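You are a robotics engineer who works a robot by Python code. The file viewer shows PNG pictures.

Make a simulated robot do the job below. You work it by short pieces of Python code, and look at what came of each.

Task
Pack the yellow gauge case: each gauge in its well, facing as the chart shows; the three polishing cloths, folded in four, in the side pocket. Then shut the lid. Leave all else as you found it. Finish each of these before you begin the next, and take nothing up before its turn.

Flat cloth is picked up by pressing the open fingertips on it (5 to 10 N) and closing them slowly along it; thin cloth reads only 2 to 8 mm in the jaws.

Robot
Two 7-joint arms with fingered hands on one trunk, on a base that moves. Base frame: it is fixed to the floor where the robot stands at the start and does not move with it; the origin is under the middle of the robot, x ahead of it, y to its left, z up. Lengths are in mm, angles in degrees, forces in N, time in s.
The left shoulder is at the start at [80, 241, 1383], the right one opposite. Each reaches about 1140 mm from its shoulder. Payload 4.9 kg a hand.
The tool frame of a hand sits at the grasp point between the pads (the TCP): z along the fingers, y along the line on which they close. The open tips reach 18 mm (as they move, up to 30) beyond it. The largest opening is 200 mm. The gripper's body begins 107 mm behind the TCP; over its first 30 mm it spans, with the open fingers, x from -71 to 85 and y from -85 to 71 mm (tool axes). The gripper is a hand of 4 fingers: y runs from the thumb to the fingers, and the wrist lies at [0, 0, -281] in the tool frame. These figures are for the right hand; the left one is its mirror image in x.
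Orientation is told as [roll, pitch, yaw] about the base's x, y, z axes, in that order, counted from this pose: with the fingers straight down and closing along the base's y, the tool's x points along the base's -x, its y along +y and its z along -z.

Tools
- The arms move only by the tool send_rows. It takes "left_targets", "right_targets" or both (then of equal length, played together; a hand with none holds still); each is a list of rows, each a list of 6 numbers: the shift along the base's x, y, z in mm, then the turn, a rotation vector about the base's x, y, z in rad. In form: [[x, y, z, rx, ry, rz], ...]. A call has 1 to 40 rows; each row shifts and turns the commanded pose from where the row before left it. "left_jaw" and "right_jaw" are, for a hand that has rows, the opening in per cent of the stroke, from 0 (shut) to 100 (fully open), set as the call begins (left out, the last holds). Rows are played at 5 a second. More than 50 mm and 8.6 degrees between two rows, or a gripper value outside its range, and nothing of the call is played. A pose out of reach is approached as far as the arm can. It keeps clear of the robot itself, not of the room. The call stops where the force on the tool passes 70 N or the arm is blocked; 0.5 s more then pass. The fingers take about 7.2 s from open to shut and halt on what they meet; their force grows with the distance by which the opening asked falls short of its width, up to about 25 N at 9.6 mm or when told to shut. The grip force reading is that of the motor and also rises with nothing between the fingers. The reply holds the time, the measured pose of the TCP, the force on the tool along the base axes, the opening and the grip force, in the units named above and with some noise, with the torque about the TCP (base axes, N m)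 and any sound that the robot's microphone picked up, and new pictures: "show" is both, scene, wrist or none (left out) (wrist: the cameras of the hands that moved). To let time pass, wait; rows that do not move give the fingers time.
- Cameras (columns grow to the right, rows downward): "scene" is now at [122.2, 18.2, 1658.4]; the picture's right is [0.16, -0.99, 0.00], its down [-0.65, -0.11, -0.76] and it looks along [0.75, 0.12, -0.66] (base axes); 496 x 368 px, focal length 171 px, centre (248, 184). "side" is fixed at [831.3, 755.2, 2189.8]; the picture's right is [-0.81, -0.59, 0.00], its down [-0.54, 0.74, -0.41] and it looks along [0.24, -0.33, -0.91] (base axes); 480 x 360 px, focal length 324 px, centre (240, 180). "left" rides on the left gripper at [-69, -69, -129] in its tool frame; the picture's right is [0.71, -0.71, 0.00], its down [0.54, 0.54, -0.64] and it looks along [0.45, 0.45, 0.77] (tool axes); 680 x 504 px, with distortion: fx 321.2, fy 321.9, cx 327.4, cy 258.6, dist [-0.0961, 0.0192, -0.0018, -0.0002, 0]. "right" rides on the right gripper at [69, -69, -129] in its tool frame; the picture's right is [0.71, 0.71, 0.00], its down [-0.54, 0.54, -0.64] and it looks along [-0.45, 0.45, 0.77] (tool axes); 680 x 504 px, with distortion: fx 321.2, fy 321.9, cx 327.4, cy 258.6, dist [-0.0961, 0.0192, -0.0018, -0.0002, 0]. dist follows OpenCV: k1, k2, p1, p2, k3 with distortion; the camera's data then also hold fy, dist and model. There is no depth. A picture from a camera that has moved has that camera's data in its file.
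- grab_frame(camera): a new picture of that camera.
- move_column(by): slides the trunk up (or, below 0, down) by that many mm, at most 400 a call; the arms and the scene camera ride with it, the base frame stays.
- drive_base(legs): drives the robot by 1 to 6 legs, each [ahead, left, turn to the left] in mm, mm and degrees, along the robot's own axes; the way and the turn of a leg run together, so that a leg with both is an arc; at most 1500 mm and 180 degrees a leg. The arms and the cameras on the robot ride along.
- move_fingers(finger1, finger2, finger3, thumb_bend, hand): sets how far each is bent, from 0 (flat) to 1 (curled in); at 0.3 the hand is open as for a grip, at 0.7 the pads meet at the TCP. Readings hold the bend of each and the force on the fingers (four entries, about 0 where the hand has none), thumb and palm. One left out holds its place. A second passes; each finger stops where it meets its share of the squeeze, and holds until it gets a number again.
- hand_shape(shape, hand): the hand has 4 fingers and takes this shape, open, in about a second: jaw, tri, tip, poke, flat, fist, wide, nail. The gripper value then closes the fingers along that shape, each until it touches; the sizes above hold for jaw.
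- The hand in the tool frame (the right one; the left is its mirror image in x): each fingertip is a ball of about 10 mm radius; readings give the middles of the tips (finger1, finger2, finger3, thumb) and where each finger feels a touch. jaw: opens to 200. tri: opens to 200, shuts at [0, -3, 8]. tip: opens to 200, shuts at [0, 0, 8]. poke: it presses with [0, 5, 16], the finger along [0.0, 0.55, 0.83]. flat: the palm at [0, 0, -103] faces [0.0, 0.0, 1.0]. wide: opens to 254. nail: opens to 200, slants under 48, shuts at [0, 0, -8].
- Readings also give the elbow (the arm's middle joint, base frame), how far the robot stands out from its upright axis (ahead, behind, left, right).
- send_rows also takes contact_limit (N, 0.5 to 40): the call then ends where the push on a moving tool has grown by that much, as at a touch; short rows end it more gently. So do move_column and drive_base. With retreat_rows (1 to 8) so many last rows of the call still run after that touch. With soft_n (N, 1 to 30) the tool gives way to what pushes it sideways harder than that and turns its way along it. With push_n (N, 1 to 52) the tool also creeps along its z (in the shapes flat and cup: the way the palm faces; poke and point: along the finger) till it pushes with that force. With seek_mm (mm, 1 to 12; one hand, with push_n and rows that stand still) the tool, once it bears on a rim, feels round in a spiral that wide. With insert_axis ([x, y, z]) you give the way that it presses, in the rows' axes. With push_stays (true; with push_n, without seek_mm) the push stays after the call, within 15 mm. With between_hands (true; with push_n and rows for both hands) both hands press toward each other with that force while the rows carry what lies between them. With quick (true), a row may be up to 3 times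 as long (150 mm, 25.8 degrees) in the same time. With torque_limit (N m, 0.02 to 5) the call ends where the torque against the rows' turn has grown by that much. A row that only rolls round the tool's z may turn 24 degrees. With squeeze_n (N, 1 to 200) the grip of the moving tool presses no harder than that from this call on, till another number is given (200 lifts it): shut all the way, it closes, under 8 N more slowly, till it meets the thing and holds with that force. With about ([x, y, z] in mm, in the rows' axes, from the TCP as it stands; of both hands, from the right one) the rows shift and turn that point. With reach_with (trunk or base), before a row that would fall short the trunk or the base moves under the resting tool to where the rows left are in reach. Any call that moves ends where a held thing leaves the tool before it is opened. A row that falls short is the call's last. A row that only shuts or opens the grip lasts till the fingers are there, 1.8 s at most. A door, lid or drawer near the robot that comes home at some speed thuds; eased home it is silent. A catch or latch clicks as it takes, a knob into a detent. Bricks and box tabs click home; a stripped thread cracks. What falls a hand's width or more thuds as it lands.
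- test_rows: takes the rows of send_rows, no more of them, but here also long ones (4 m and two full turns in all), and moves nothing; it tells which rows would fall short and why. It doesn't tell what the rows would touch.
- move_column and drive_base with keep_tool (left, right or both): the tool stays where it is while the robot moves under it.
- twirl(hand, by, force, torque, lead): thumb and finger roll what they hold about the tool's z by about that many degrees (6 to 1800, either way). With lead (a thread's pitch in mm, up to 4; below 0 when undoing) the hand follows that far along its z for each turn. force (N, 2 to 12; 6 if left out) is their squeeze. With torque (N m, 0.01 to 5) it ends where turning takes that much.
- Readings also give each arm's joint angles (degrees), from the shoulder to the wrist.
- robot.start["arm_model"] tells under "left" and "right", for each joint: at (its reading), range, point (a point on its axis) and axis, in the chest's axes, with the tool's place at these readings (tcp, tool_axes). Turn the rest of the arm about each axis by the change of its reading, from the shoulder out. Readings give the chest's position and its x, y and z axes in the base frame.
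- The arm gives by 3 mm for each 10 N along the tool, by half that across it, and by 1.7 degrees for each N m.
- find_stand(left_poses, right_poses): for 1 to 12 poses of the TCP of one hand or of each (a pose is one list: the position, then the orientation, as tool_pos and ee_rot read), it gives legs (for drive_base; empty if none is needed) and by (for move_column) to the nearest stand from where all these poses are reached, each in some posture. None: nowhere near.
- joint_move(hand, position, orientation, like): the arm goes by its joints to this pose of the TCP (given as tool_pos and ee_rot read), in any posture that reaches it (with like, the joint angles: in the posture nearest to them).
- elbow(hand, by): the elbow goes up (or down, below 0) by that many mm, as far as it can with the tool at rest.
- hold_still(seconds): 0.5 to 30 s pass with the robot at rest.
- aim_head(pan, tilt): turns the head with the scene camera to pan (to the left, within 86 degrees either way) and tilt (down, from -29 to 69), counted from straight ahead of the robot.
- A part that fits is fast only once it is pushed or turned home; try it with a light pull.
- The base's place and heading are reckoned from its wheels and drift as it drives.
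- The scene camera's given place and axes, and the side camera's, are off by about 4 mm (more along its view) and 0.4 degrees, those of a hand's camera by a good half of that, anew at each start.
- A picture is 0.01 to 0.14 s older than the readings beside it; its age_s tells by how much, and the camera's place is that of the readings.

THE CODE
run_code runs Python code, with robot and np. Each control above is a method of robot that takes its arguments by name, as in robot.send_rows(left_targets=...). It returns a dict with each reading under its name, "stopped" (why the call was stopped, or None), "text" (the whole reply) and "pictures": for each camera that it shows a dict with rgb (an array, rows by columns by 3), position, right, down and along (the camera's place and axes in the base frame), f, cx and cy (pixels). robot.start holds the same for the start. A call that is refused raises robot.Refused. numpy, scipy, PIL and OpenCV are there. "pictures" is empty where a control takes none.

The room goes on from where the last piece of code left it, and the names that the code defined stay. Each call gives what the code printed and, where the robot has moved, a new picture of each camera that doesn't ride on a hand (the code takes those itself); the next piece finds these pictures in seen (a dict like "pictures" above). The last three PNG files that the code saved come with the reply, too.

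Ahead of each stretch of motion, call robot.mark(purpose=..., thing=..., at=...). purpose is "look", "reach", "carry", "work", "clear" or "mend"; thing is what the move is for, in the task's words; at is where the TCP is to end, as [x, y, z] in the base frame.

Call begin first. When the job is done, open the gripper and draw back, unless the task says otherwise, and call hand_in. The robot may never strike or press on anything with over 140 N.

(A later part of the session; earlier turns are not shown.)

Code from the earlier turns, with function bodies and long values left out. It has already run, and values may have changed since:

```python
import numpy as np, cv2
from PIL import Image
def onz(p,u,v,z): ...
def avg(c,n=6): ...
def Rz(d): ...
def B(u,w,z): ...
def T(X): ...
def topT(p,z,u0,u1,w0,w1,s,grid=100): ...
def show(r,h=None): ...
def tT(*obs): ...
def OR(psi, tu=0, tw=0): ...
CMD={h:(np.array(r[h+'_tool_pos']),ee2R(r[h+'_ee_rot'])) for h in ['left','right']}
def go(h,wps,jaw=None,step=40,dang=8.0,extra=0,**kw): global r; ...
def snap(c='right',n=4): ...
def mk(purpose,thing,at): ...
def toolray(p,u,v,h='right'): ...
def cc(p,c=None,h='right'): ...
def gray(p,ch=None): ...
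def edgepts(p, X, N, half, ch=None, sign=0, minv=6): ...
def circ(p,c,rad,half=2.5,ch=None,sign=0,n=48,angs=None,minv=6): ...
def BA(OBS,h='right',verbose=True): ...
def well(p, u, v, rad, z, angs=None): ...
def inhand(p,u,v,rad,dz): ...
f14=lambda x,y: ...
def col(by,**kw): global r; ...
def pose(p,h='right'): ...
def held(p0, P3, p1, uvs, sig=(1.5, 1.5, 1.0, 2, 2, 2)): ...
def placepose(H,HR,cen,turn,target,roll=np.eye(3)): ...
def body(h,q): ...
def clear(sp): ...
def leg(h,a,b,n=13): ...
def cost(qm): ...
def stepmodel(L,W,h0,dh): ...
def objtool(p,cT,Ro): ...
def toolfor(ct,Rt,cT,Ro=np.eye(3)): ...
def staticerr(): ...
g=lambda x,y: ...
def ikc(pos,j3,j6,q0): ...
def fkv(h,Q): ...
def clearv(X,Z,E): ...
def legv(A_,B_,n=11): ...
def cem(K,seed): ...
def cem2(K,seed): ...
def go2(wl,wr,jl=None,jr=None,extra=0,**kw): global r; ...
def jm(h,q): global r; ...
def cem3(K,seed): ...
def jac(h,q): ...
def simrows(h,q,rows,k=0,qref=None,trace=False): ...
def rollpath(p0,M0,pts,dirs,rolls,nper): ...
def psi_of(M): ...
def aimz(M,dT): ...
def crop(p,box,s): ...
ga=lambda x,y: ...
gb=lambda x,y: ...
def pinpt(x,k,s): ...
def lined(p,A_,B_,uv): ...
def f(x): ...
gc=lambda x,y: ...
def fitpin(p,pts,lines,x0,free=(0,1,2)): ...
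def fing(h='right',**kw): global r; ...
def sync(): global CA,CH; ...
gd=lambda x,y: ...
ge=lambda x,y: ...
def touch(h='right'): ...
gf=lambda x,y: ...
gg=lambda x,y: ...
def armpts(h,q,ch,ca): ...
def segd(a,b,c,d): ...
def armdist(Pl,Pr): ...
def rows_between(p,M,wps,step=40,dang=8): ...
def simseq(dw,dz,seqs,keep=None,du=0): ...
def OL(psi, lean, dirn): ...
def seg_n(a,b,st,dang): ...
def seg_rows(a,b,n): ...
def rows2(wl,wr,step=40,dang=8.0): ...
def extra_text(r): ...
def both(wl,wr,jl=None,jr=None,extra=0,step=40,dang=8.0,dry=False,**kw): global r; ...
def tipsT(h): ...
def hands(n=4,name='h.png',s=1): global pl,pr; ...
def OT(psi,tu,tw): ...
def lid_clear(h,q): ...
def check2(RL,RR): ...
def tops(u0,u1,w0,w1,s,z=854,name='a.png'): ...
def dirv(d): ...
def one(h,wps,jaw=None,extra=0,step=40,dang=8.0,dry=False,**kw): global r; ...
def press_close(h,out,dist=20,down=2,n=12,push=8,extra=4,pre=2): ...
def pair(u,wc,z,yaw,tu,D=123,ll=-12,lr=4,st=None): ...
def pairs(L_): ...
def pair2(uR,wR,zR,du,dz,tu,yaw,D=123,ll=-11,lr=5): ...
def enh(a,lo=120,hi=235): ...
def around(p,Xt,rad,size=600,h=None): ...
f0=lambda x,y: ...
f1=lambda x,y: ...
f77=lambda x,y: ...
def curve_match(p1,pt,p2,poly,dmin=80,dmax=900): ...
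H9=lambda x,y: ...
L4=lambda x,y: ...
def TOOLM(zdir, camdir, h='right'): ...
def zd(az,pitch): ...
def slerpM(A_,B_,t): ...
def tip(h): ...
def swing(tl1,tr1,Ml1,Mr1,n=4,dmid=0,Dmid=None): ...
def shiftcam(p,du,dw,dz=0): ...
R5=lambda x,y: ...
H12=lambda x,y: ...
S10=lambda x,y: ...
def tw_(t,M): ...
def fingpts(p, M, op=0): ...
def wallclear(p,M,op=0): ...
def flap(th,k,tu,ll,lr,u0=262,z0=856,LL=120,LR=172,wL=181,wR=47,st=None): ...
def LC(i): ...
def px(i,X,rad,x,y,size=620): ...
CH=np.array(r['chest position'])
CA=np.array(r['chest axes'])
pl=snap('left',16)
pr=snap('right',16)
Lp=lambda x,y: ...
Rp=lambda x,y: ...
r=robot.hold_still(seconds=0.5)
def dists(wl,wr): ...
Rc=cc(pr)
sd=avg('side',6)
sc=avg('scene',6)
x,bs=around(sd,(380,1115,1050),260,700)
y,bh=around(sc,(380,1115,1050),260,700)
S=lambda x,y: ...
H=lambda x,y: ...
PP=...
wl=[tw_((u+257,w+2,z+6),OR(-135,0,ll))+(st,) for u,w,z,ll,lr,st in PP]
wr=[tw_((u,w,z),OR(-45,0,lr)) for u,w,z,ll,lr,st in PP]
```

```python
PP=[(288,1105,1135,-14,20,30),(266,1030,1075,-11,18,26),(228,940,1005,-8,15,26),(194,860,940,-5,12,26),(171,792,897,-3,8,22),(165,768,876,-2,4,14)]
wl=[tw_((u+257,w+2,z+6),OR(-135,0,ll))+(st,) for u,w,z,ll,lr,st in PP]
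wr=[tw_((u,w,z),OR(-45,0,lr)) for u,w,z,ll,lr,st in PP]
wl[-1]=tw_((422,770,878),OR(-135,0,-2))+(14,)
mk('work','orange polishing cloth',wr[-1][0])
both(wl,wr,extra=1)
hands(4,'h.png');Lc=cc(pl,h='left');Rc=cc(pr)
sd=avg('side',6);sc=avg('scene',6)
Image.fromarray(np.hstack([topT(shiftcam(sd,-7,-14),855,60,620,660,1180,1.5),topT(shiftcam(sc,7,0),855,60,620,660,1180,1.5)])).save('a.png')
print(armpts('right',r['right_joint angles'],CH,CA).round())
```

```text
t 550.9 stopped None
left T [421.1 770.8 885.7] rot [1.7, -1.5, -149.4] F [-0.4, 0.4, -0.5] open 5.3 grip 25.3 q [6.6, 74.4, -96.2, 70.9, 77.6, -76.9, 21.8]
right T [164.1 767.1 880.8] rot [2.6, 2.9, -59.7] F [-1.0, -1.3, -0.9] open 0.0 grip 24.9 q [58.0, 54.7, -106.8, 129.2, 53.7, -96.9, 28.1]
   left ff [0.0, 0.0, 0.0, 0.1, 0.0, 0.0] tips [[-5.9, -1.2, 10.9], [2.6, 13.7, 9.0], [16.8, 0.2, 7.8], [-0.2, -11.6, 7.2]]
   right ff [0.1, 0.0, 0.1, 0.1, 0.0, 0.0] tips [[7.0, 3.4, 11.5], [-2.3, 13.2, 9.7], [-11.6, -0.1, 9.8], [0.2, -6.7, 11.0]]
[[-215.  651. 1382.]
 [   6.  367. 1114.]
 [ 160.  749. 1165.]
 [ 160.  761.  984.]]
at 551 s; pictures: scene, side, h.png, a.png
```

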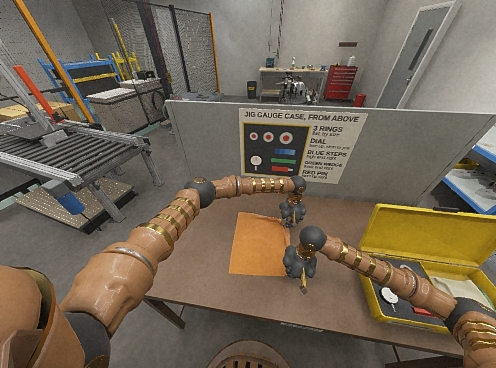

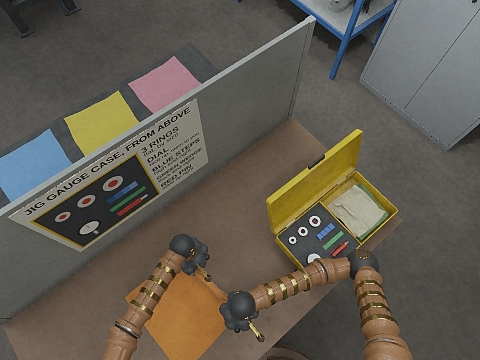

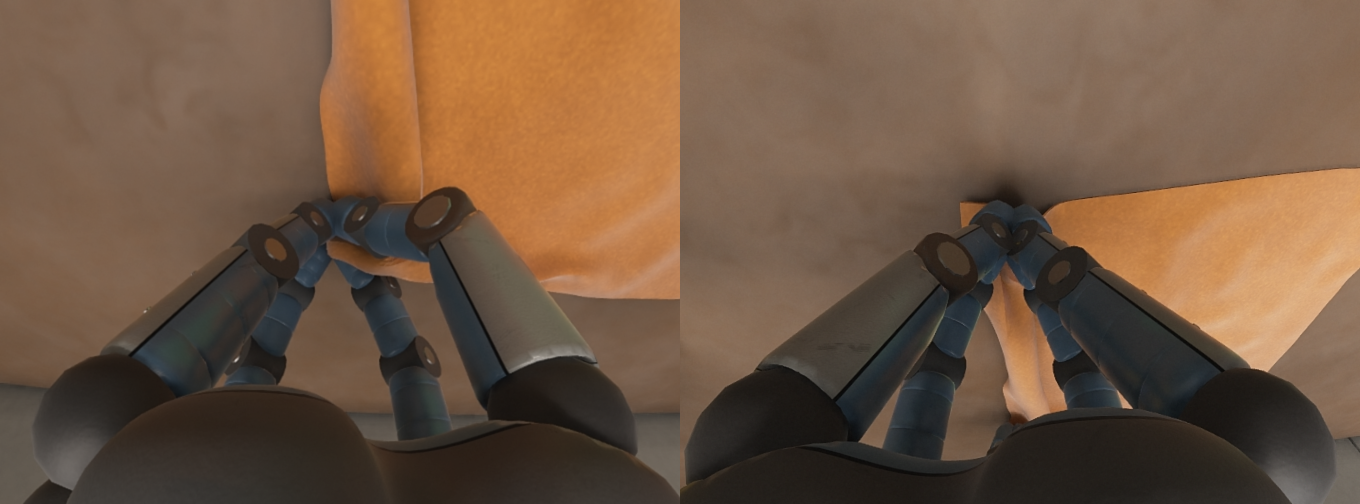

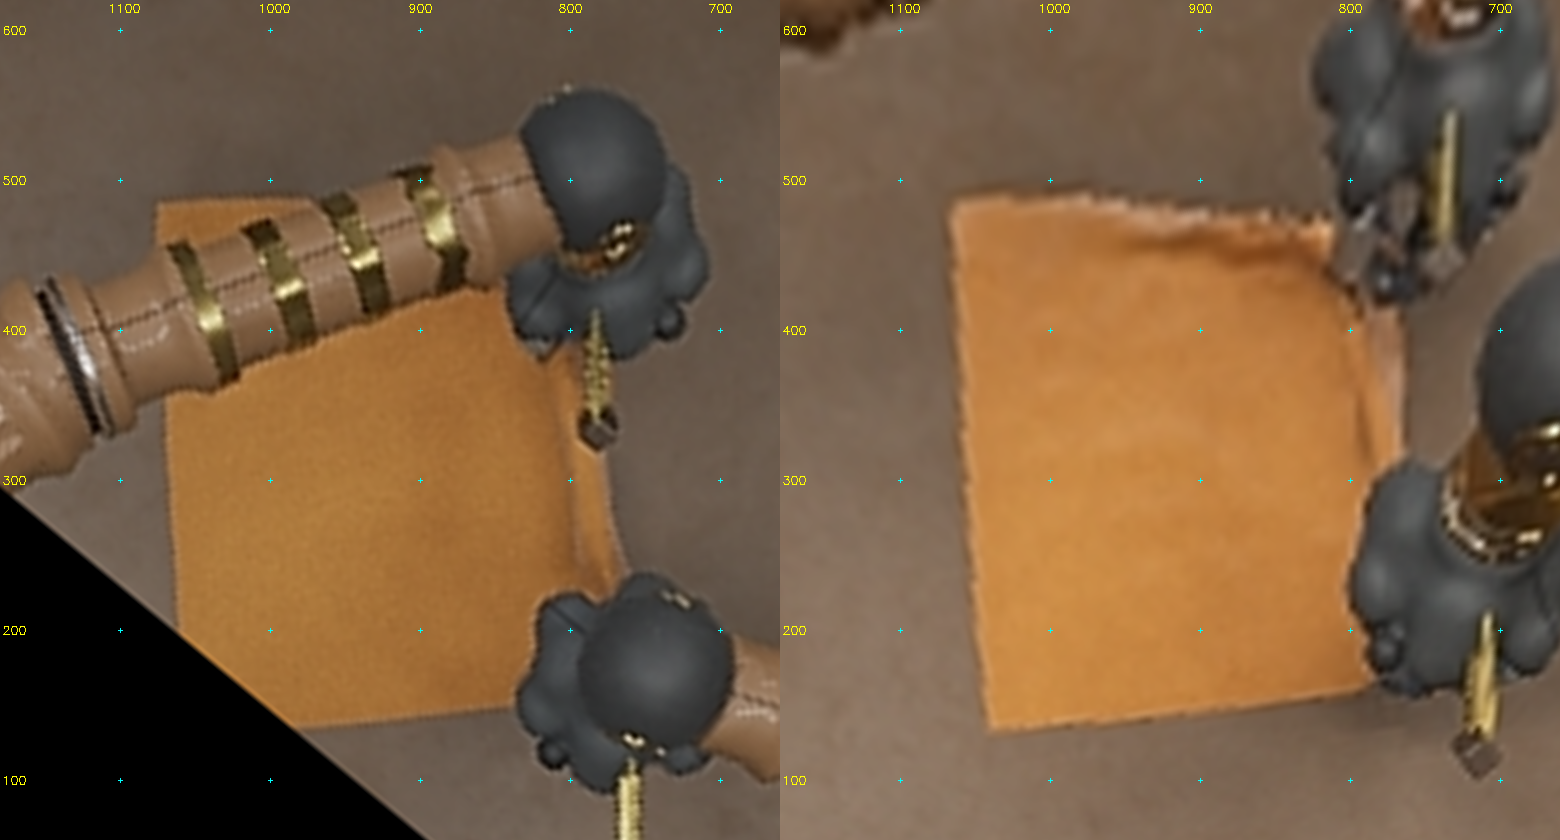

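```python
ML=OR(-135,0,-4);MR=OR(-45,-4,0)
mk('clear','orange polishing cloth',B(137,738,873))
both([(B(423,766,874),ML,6)],[(B(165,764,873),MR)])
both([CMD['left']],[CMD['right']],extra=1,push_n=5)
pL,pR=CMD['left'][0],CMD['right'][0];d=lambda u,w,z:B(u,w,z)-B(0,0,0)
both([(pL+d(30,-42,0),OR(-125,0,-4),3.5)],[(pR+d(-29,-29,0),MR)],jl=46,jr=44,extra=2,push_n=5)
print(tipsT('left'),tipsT('right'))
hands(4,'h.png');Lc=cc(pl,h='left');Rc=cc(pr)
sc=avg('scene',6)
Image.fromarray(np.hstack([topT(Lc,854,60,620,660,1100,1.5),topT(Rc,854,60,620,660,1100,1.5),topT(shiftcam(sc,7,0),855,60,620,660,1100,1.5)])).save('a.png')
```

```text
t 552.0 stopped None
left T [421.8 766.8 875.9] rot [3.0, -2.5, -149.4] F [0.8, 0.2, 4.0] open 5.4 grip 24.3 q [6.7, 73.1, -95.9, 70.3, 77.0, -75.2, 21.0]
right T [164.1 764.5 872.3] rot [-2.8, 2.6, -59.4] F [2.3, 1.4, 12.2] open 0.0 grip 24.8 q [54.1, 55.0, -105.5, 125.5, 56.3, -100.1, 28.4]
   left ff [0.0, 0.0, 0.1, 0.1, 0.0, 0.0] tips [[-5.9, -1.2, 10.9], [2.6, 13.7, 9.0], [16.8, 0.2, 7.8], [-0.2, -11.6, 7.2]]
   right ff [0.0, 0.1, 0.0, 0.0, 0.0, 0.1] tips [[7.0, 3.4, 11.5], [-2.3, 13.2, 9.7], [-12.2, 0.8, 10.3], [0.2, -6.7, 11.0]]
t 552.6 stopped None
left T [422.  766.4 875.6] rot [3.0, -2.5, -149.4] F [0.2, 0.8, 5.3] open 5.4 grip 25.5 q [6.7, 73.2, -95.9, 70.3, 77.0, -75.2, 21.1]
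right T [163.9 763.7 872.7] rot [-2.8, 2.6, -59.5] F [1.9, 1.1, 4.6] open 0.0 grip 25.2 q [54.1, 55.0, -105.5, 125.6, 56.5, -100.2, 28.5]
   left ff [0.0, 0.0, 0.1, 0.0, 0.0, 0.0] tips [[-5.9, -1.2, 10.9], [2.6, 13.7, 9.0], [16.8, 0.2, 7.8], [-0.2, -11.6, 7.2]]
   right ff [0.1, 0.0, 0.0, 0.0, 0.0, 0.1] tips [[7.0, 3.4, 11.5], [-2.3, 13.2, 9.7], [-12.2, 0.8, 10.3], [0.2, -6.7, 11.0]]
t 556.5 stopped None
left T [451.3 723.9 872.3] rot [2.1, -3.1, -139.6] F [-1.2, 0.8, 3.0] open 92.5 grip 0.1 q [-2.1, 72.6, -91.9, 56.0, 78.2, -75.4, 24.6]
right T [134.3 734.1 872.8] rot [-2.9, 2.9, -59.4] F [2.1, 1.4, 3.8] open 88.3 grip 0.1 q [60.7, 55.9, -109.8, 130.3, 55.7, -99.8, 27.8]
   left ff [0.0, 0.0, 3.5, 0.0, 0.0, 0.1] tips [[-54.8, 0.1, 7.4], [0.3, 55.6, 7.6], [56.6, 1.3, 8.2], [-0.4, -56.3, 8.4]]
   right ff [0.0, 0.1, 0.0, 0.0, 0.0, 0.0] tips [[52.5, 0.5, 8.5], [-0.1, 54.1, 8.0], [-54.0, 0.1, 7.8], [-0.2, -53.7, 8.0]]
[[419.8 678.6 867.9]
 [496.9 691.7 866.7]
 [484.9 768.8 861.1]
 [405.  755.3 861.9]] [[ 96.9 771.5 867. ]
 [171.9 772.3 862.1]
 [171.9 696.  862.3]
 [ 96.  695.9 867.5]]
at 556 s; pictures: scene, side, h.png, a.png
```

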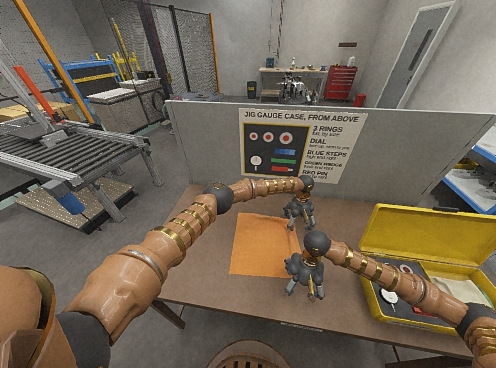

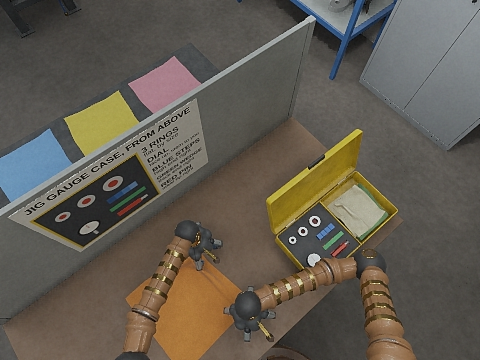

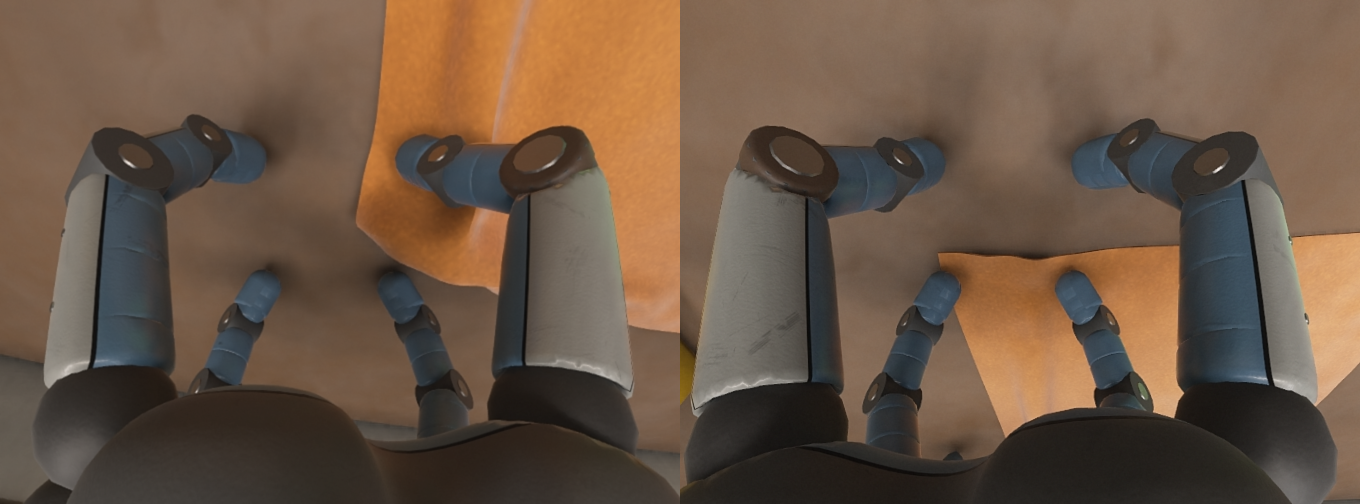

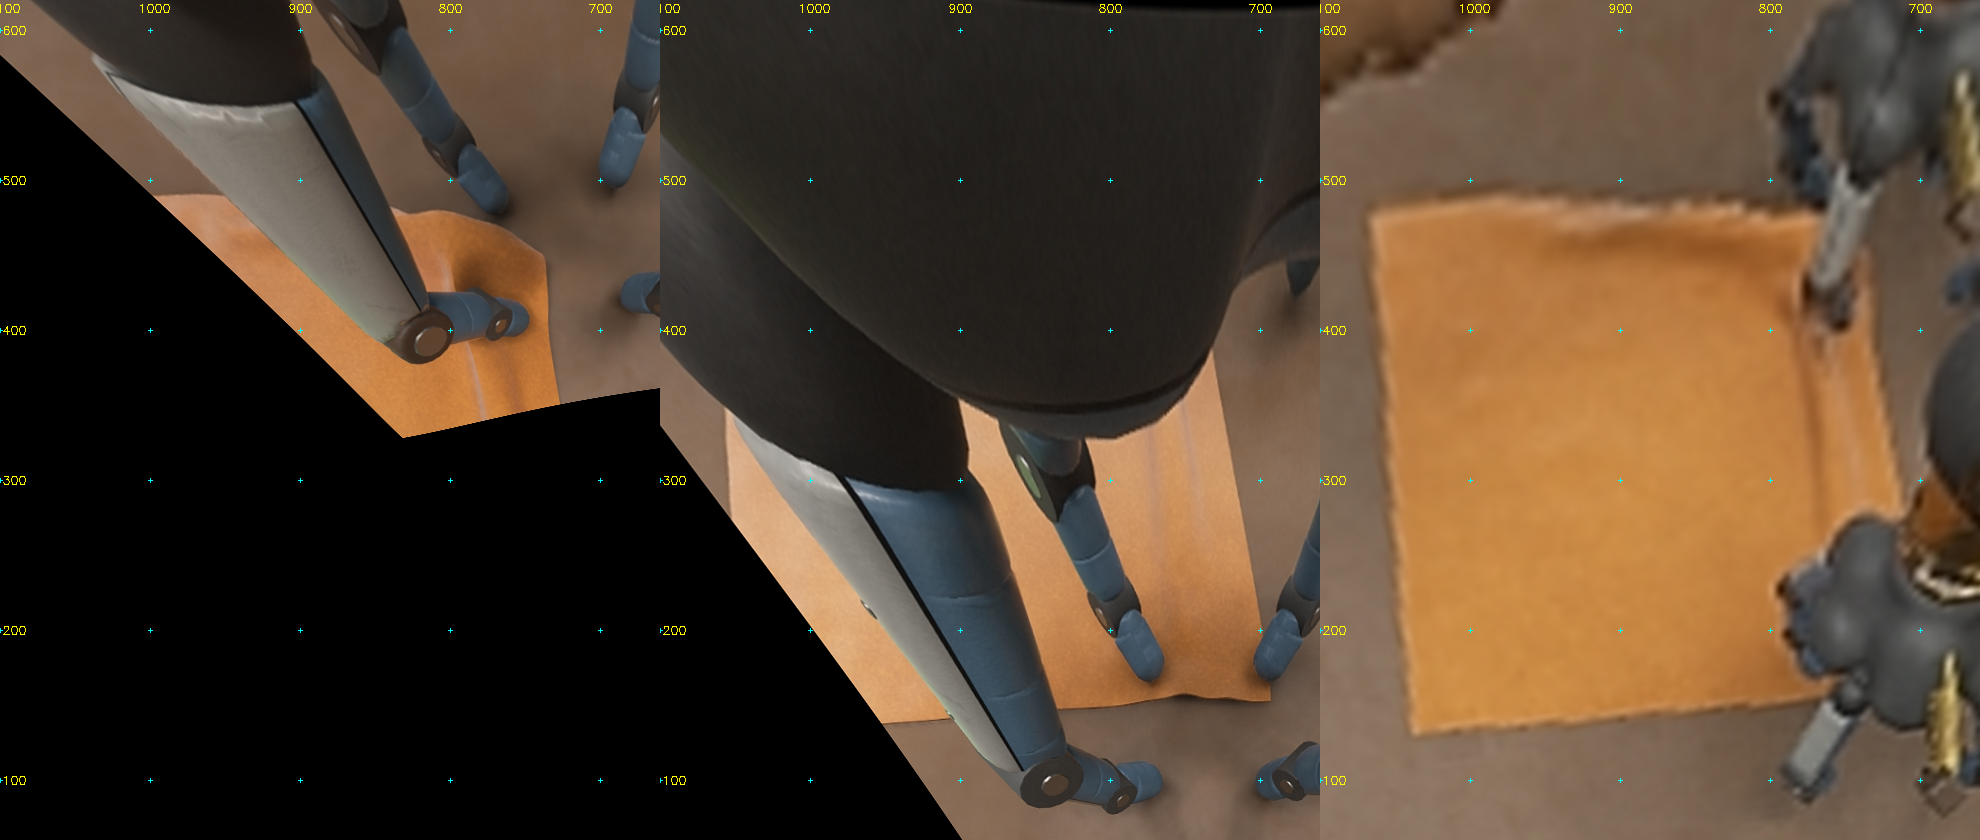

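```python
ML=OL(-131.5,4,3.5);MR=OL(-41.5,4,183.5)
mk('reach','orange polishing cloth',B(122,867,873))
wl=[(CMD['left'][0]+[0,0,28],OR(-126,1,-3),14),(B(490,810,945),OR(-129,3,-1),30),(B(508,888,925),ML,28)]
wr=[(CMD['right'][0]+[0,0,28],OR(-45,-4,0)),(B(126,800,945),OR(-43,-4,0)),(B(122,866,925),MR)]
print(dists(wl,wr))
both(wl,wr,extra=1)
hands(5,'h.png');Lc=cc(pl,h='left');Rc=cc(pr)
sc=avg('scene',8)
Image.fromarray(np.hstack([topT(Lc,854,80,560,660,1100,1.45,50),topT(Rc,854,80,560,660,1100,1.45,50),topT(shiftcam(sc,7,0),855,80,560,660,1100,1.45,50)])).save('a.png')
print(tipsT('left'),tipsT('right'))
```

```text
[250, 249, 257, 264, 270, 276, 278, 280, 281]
t 559.0 stopped None
left T [507.8 888.4 923.4] rot [2.9, 2.3, -145.9] F [-0.5, 0.4, 0.7] open 91.8 grip 0.0 q [14.9, 77.1, -94.5, 68.6, 76.3, -78.7, 14.4]
right T [121.9 866.7 923.7] rot [-3.0, 2.9, -56.2] F [0.6, 0.0, 0.2] open 88.6 grip 0.1 q [35.1, 63.0, -102.3, 128.4, 65.5, -97.8, 46.2]
   left ff [0.1, 0.1, 0.1, 0.0, 0.0, 0.0] tips [[-54.8, 0.1, 7.4], [0.3, 55.6, 7.6], [56.0, 1.3, 8.9], [-0.4, -56.3, 8.4]]
   right ff [0.0, 0.0, 0.1, 0.0, 0.0, 0.1] tips [[52.5, 0.5, 8.5], [-0.1, 54.1, 8.0], [-54.0, 0.1, 7.8], [-0.2, -53.7, 8.0]]
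[[472.1 847.3 913.8]
 [550.  851.7 918.6]
 [546.4 929.4 916.8]
 [466.1 925.4 912.2]] [[ 82.5 902.  917.9]
 [157.3 907.  912.9]
 [161.6 830.8 913.2]
 [ 85.8 826.5 918.5]]
at 559 s; pictures: scene, side, h.png, a.png
```

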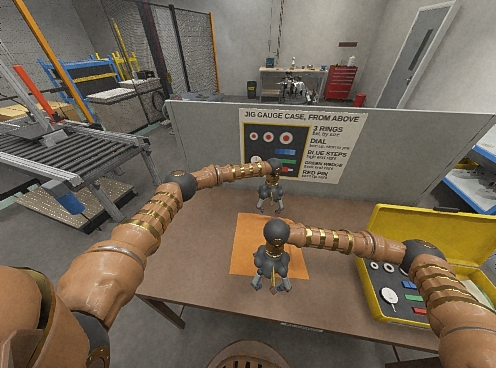

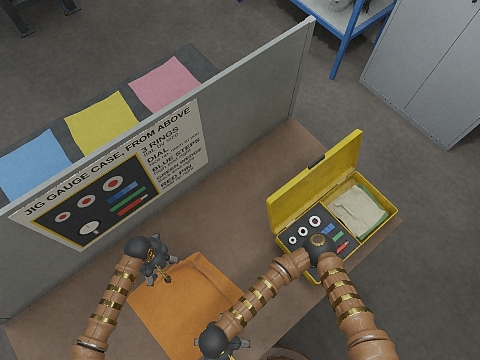

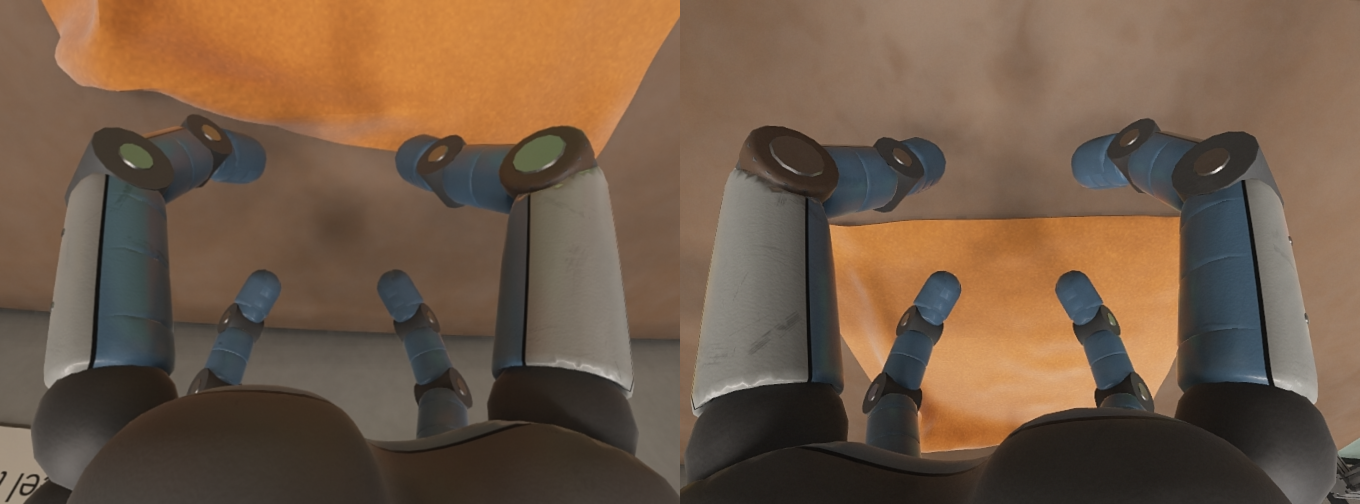

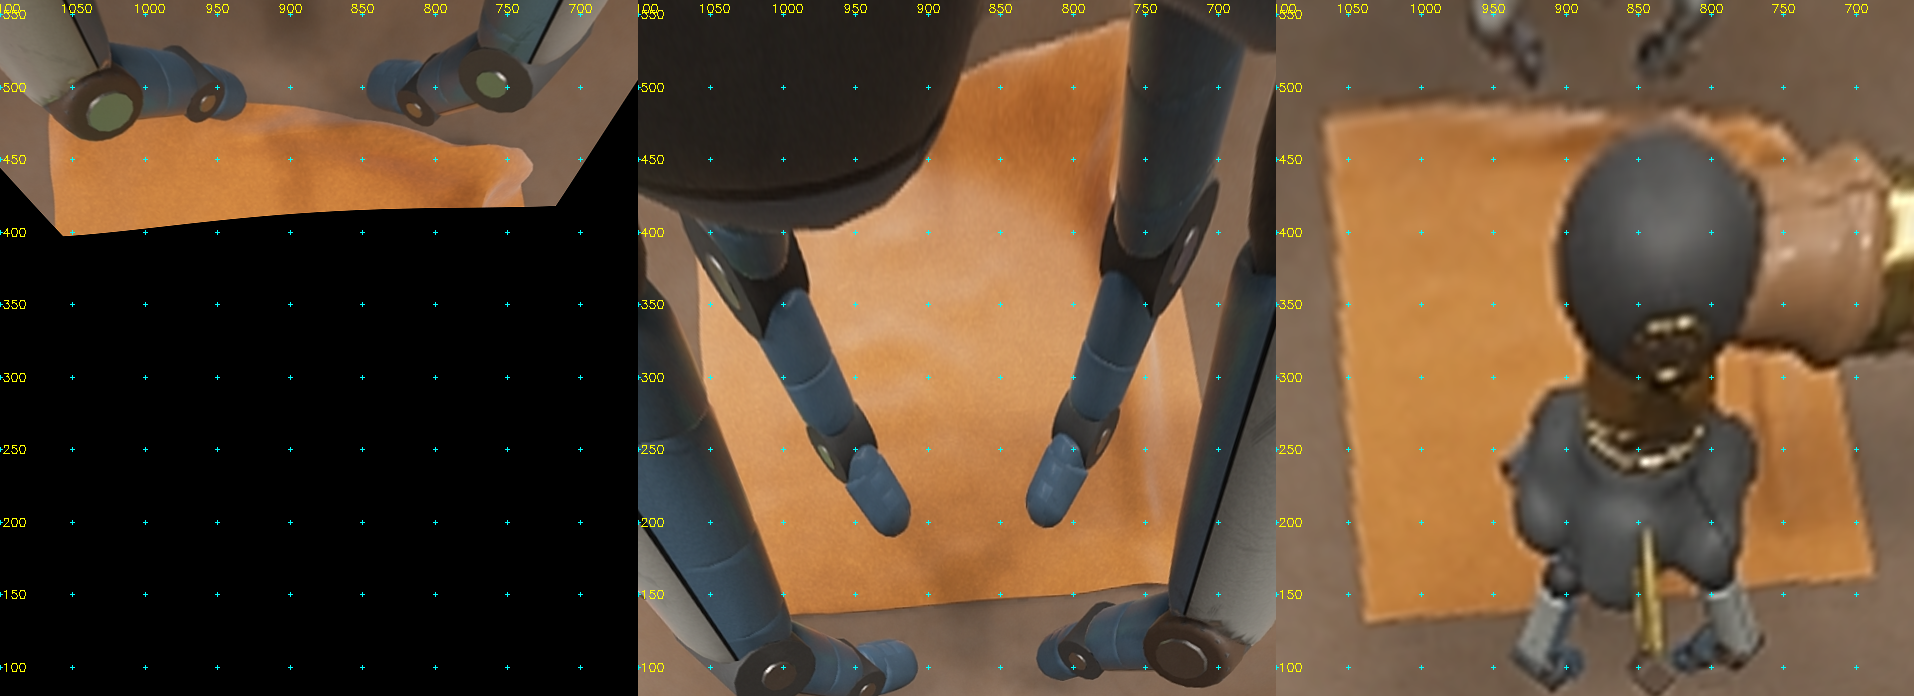

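```python
sd=avg('side',12)
x,bs=around(sd,(440,830,860),150,900)
Image.fromarray(np.vstack([np.hstack([x,np.array(Image.fromarray(crop(pr,(220,380,370,470),6)).resize((900,540)).crop((0,0,900,900)))]),np.array(Image.fromarray(pl['rgb'][0:200,30:480]).resize((1800,800),Image.BICUBIC))])).save('a.png')
print(T(Lc['position']),T(Rc['position']))
```

```text
[ 402.54345156  882.63818726 1045.6       ] [  34.11730361  861.44062783 1059.10149368]
at 559 s; pictures: a.png
```

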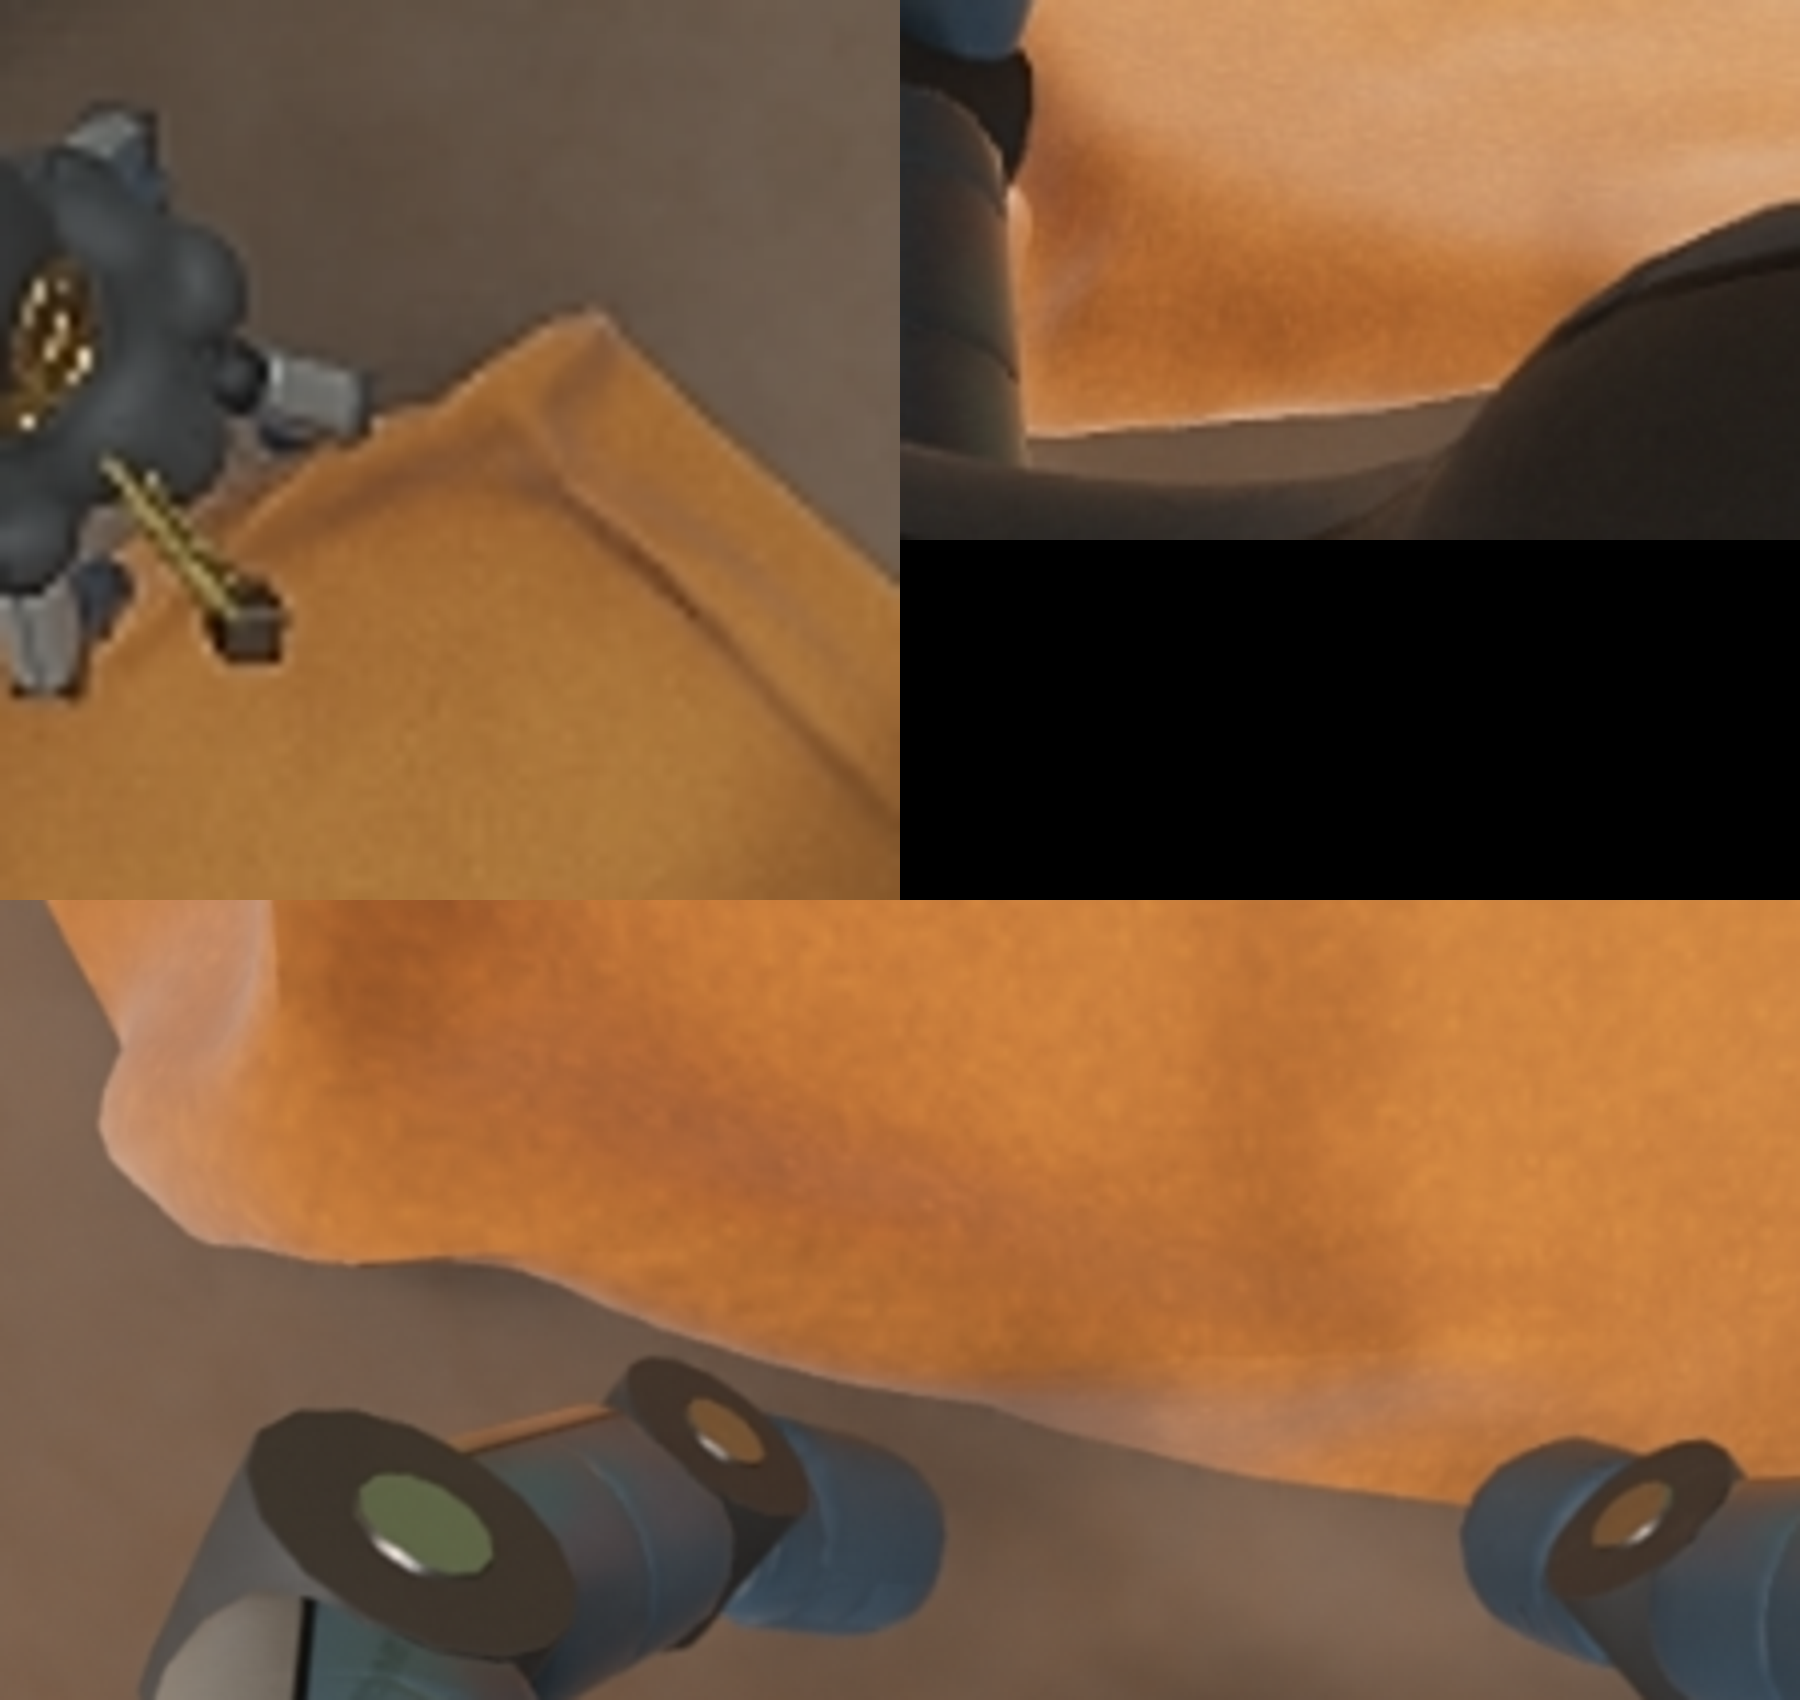

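```python
ML=OL(-134,4,1);MR=OL(-41.5,4,183.5)
mk('work','orange polishing cloth',B(152,866,872))
both([(B(506,889,892),ML,16),(B(497,889,875),ML,7)],[(B(123,863,892),MR),(B(123,862,875),MR)])
both([CMD['left']],[CMD['right']],extra=1,push_n=8)
pL,pR=CMD['left'][0],CMD['right'][0];n=15
both([(pL+d(-31,-0.5,-4.5),ML,np.hypot(31,4.5)/n+0.01)],[(pR+d(29,1.8,-4.5),MR)],jl=0,jr=0,extra=5,push_n=8)
print(tipsT('left'),tipsT('right'))
hands(3,'h.png')
```

```text
t 560.6 stopped None
left T [497.4 890.2 873.2] rot [2.8, 2.4, -148.3] F [0.7, 0.9, 0.3] open 91.8 grip 0.1 q [14.8, 73.4, -96.0, 67.5, 73.4, -76.0, 12.1]
right T [123.3 862.8 873.4] rot [-3.0, 3.0, -56.2] F [0.4, -0.5, 0.5] open 88.6 grip 0.0 q [36.8, 61.1, -107.8, 125.1, 60.5, -93.6, 43.5]
   left ff [0.1, 0.1, 0.0, 0.0, 0.1, 0.0] tips [[-54.8, 0.1, 7.4], [0.3, 55.6, 7.6], [56.0, 1.3, 8.9], [-0.4, -56.3, 8.4]]
   right ff [0.1, 0.1, 0.0, 0.0, 0.0, 0.1] tips [[52.5, 0.5, 8.5], [-0.1, 54.1, 8.0], [-54.0, 0.1, 7.8], [-0.2, -53.7, 8.0]]
t 561.4 stopped None
left T [497.5 889.6 871.9] rot [2.6, 2.1, -148.4] F [0.8, 1.5, 7.9] open 92.5 grip 0.1 q [14.4, 73.2, -95.7, 66.5, 73.7, -76.1, 11.4]
right T [123.7 862.7 872.2] rot [-2.7, 2.6, -56.3] F [0.5, -0.8, 7.4] open 88.8 grip 0.1 q [36.9, 61.0, -108.1, 125.1, 60.0, -93.4, 43.5]
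   left ff [0.1, 0.0, 0.0, 0.0, 0.0, 0.0] tips [[-54.8, 0.1, 7.4], [0.3, 55.6, 7.6], [56.0, 1.3, 8.9], [0.6, -55.1, 8.4]]
   right ff [0.0, 0.0, 0.0, 0.0, 0.0, 0.0] tips [[52.5, 0.5, 8.5], [1.2, 52.8, 8.9], [-53.2, 0.2, 8.2], [-0.2, -53.7, 8.0]]
t 565.8 stopped None
left T [467.  889.3 871.2] rot [3.2, 3.1, -148.3] F [1.4, 1.6, 6.7] open 2.2 grip 25.3 q [17.6, 72.5, -96.9, 74.9, 70.5, -76.8, 17.1]
right T [152.1 864.2 872.1] rot [-3.1, 3.3, -56.3] F [-0.8, 0.9, 7.1] open 0.0 grip 24.9 q [36.1, 61.5, -105.7, 121.1, 62.1, -92.7, 39.8]
   left ff [0.0, 0.0, 0.0, 0.1, 0.0, 0.0] tips [[-11.6, 2.4, 9.6], [-0.4, 10.2, 7.8], [11.6, 0.2, 8.9], [-0.4, -12.4, 6.5]]
   right ff [0.0, 0.1, 0.0, 0.1, 0.0, 0.0] tips [[5.9, -0.5, 11.0], [0.2, 12.5, 9.5], [-14.6, -0.9, 9.0], [-0.5, -12.3, 10.1]]
[[461.5 879.3 861.1]
 [474.7 881.9 864. ]
 [475.9 897.5 863. ]
 [458.3 897.6 864. ]] [[146.5 867.7 861.5]
 [159.5 873.6 862. ]
 [161.6 853.7 862.3]
 [143.5 854.6 862.7]]
at 566 s; pictures: scene, side, h.png
```

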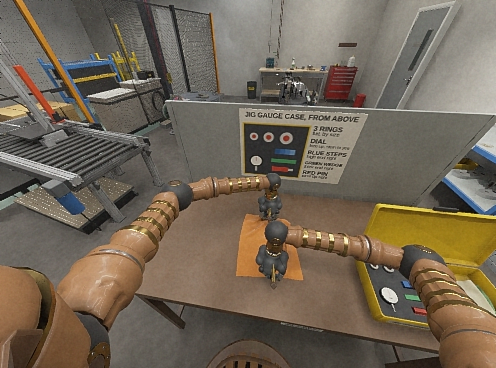

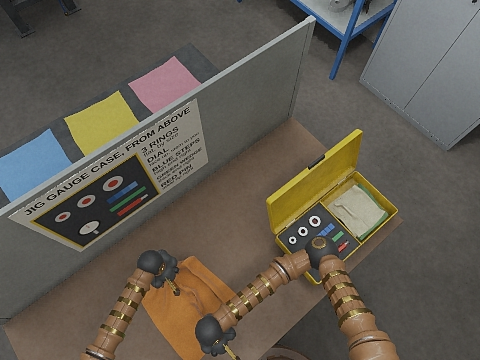

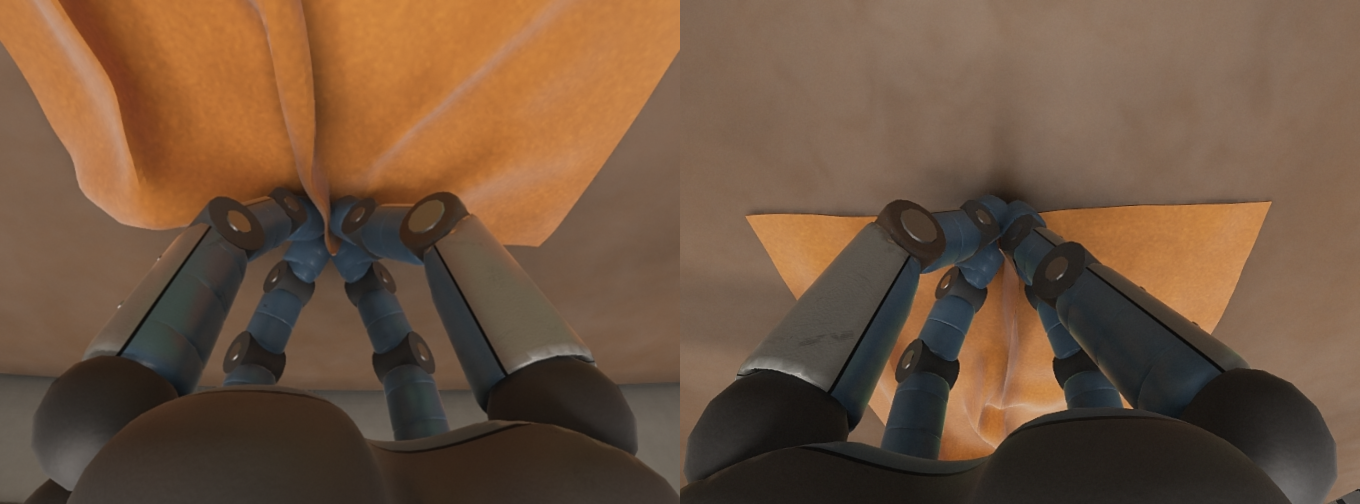

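```python
sync();mk('work','orange polishing cloth',B(155,860,1065))
wl=[(B(467,888,896),OR(-134,3,0),8),(B(469,876,975),OR(-135,1,0),20),(B(471,860,1065),OR(-135,0,0),22)]
wr=[(B(152,864,897),OR(-42,-3,0)),(B(153,862,976),OR(-44,-1,0)),(B(155,860,1065),OR(-45,0,0))]
both(wl,wr,extra=3)
hands(4,'h.png');Lc=cc(pl,h='left');Rc=cc(pr)
sd=avg('side',4);sc=avg('scene',4)
x,bs=around(sd,(310,860,980),240,700);y,bh=around(sc,(310,860,980),240,700)
Image.fromarray(np.hstack([x,y])).save('b.png')
```

```text
t 569.3 stopped None
left T [ 470.3  860.2 1061. ] rot [0.1, 0.0, -149.5] F [0.1, 0.7, -1.1] open 2.2 grip 25.0 q [14.8, 84.5, -87.2, 76.0, 83.7, -91.1, 16.4]
right T [ 155.2  859.5 1062.3] rot [-0.4, 0.1, -58.9] F [1.8, 0.4, -1.2] open 0.0 grip 24.8 q [32.2, 78.7, -89.5, 132.6, 82.0, -98.3, 53.8]
   left ff [0.0, 0.1, 0.0, 0.1, 0.0, 0.0] tips [[-11.6, 2.4, 9.6], [0.4, 8.6, 7.2], [11.3, 0.6, 8.0], [0.3, -11.1, 8.4]]
   right ff [0.0, 0.0, 0.0, 0.1, 0.0, 0.0] tips [[5.9, -0.5, 11.0], [0.2, 12.5, 9.5], [-14.0, -1.1, 9.2], [-0.5, -12.3, 10.1]]
at 571 s; pictures: scene, side, h.png, b.png
```

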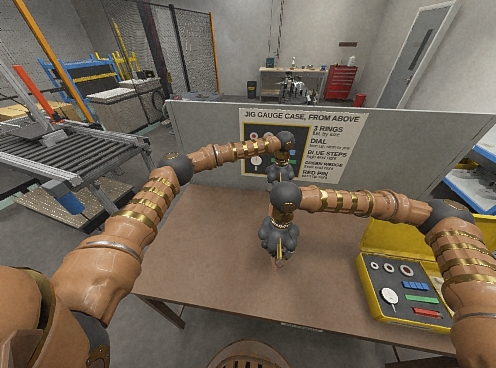

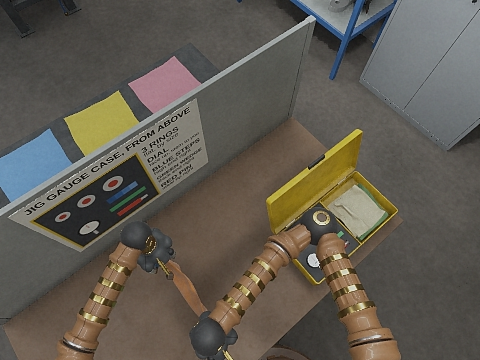

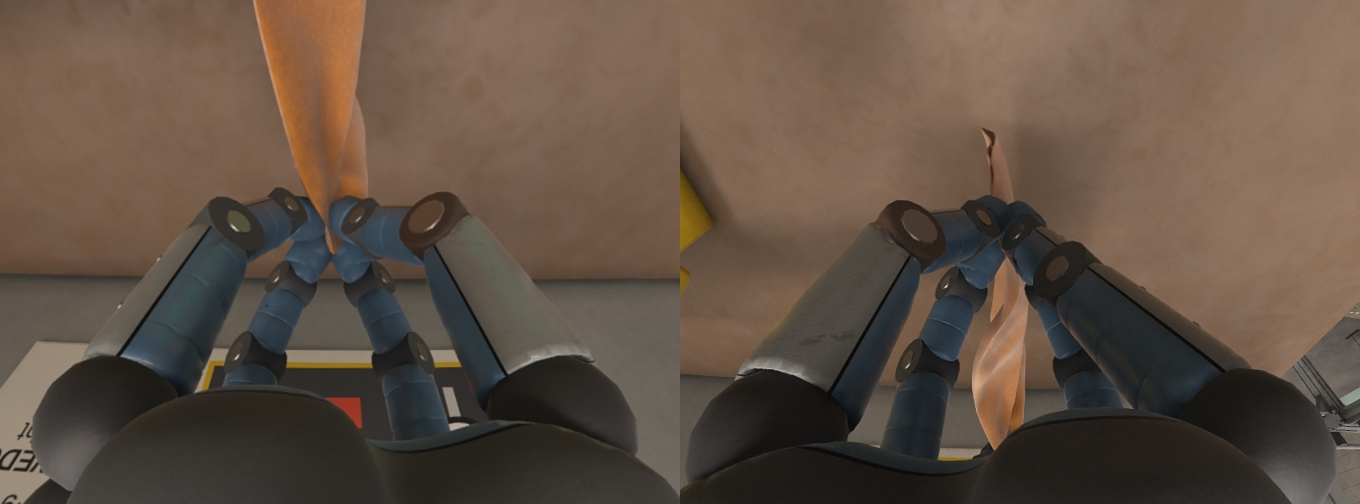

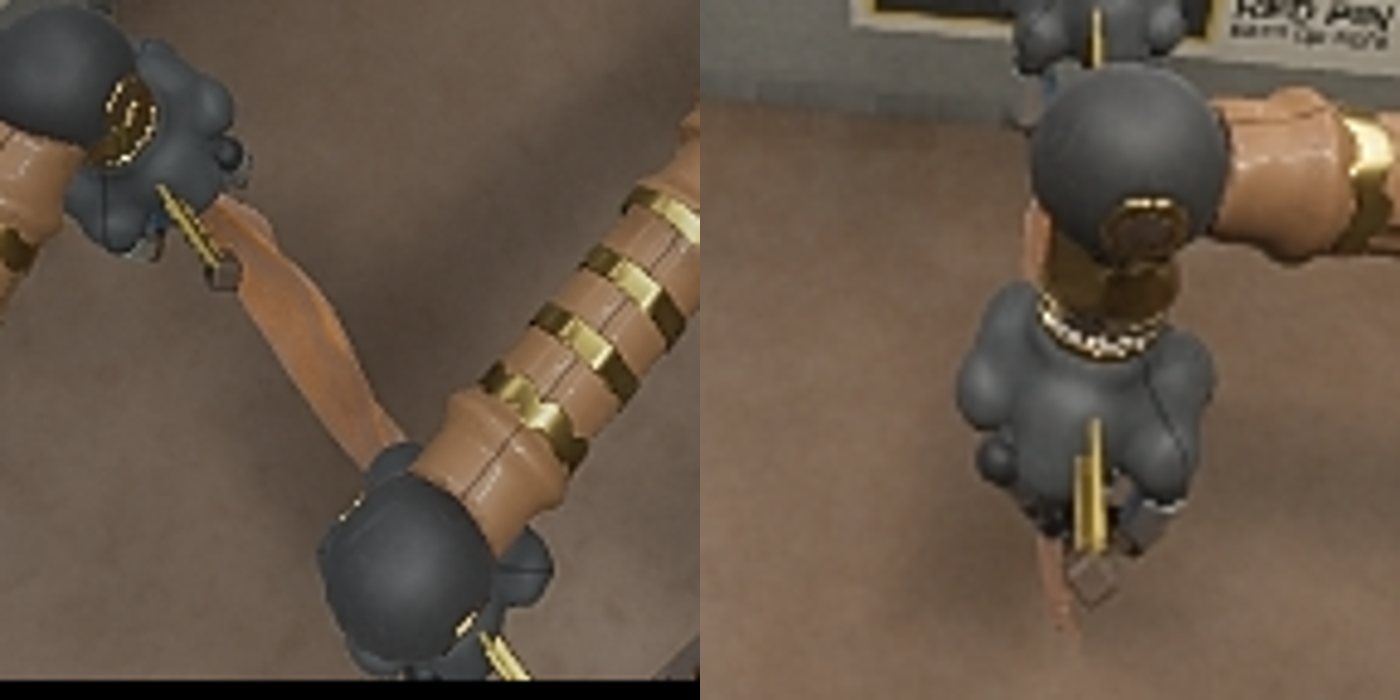

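```python
PP=[(848,1004,0,0,18),(878,985,-6,-3,16),(918,965,-13,-6,16),(958,934,-20,-9,16),(990,898,-26,-12,14),(1008,876,-28,-13,9)]
wl=[tw_((474+min(i,2)*1.5,w,z),OR(-135,0,ll))+(st,) for i,(w,z,ll,lr,st) in enumerate(PP)]
wr=[tw_((153,w,z-(2 if i==5 else 0)),OR(-45,0,lr)) for i,(w,z,ll,lr,st) in enumerate(PP)]
print(dists(wl,wr));both(wl,wr,dry=True)
print(wallclear(*wl[-1][:2])['zmin'],wallclear(*wl[-1][:2],op=20)['zmin'],wallclear(*wr[-1][:2],op=20)['zmin'])
print({h:[j['range'] for j in robot.start['arm_model'][h]['joints']] if 'joints' in robot.start['arm_model'][h] else list(robot.start['arm_model'][h].keys()) for h in ['right']})
```

```text
[260, 261, 261, 262, 263, 263, 263, 263, 262, 260, 259, 256, 254, 251, 247, 243, 239, 236, 234, 231, 228]
rows 21 min d 228 end L [ 41.  63. -87.  77.  86. -70. -13.] R [   3.   69. -102.  103.   70.  -97.   57.] J4 range 73.0 81.0 103.0 133.0
lid L [312, 309, 305, 320, 335, 349, 368, 386, 403, 415, 428, 440, 453, 462, 472, 482, 492, 498, 503, 509, 514]
lid R [165, 164, 164, 157, 150, 143, 137, 133, 132, 133, 136, 139, 144, 150, 156, 163, 170, 174, 179, 183, 188]
['every row is in reach']
864 857 860
{'right': ['at', 'range', 'point', 'axis', 'slides', 'tcp', 'tool_axes']}
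at 571 s; pictures: scene, side
```

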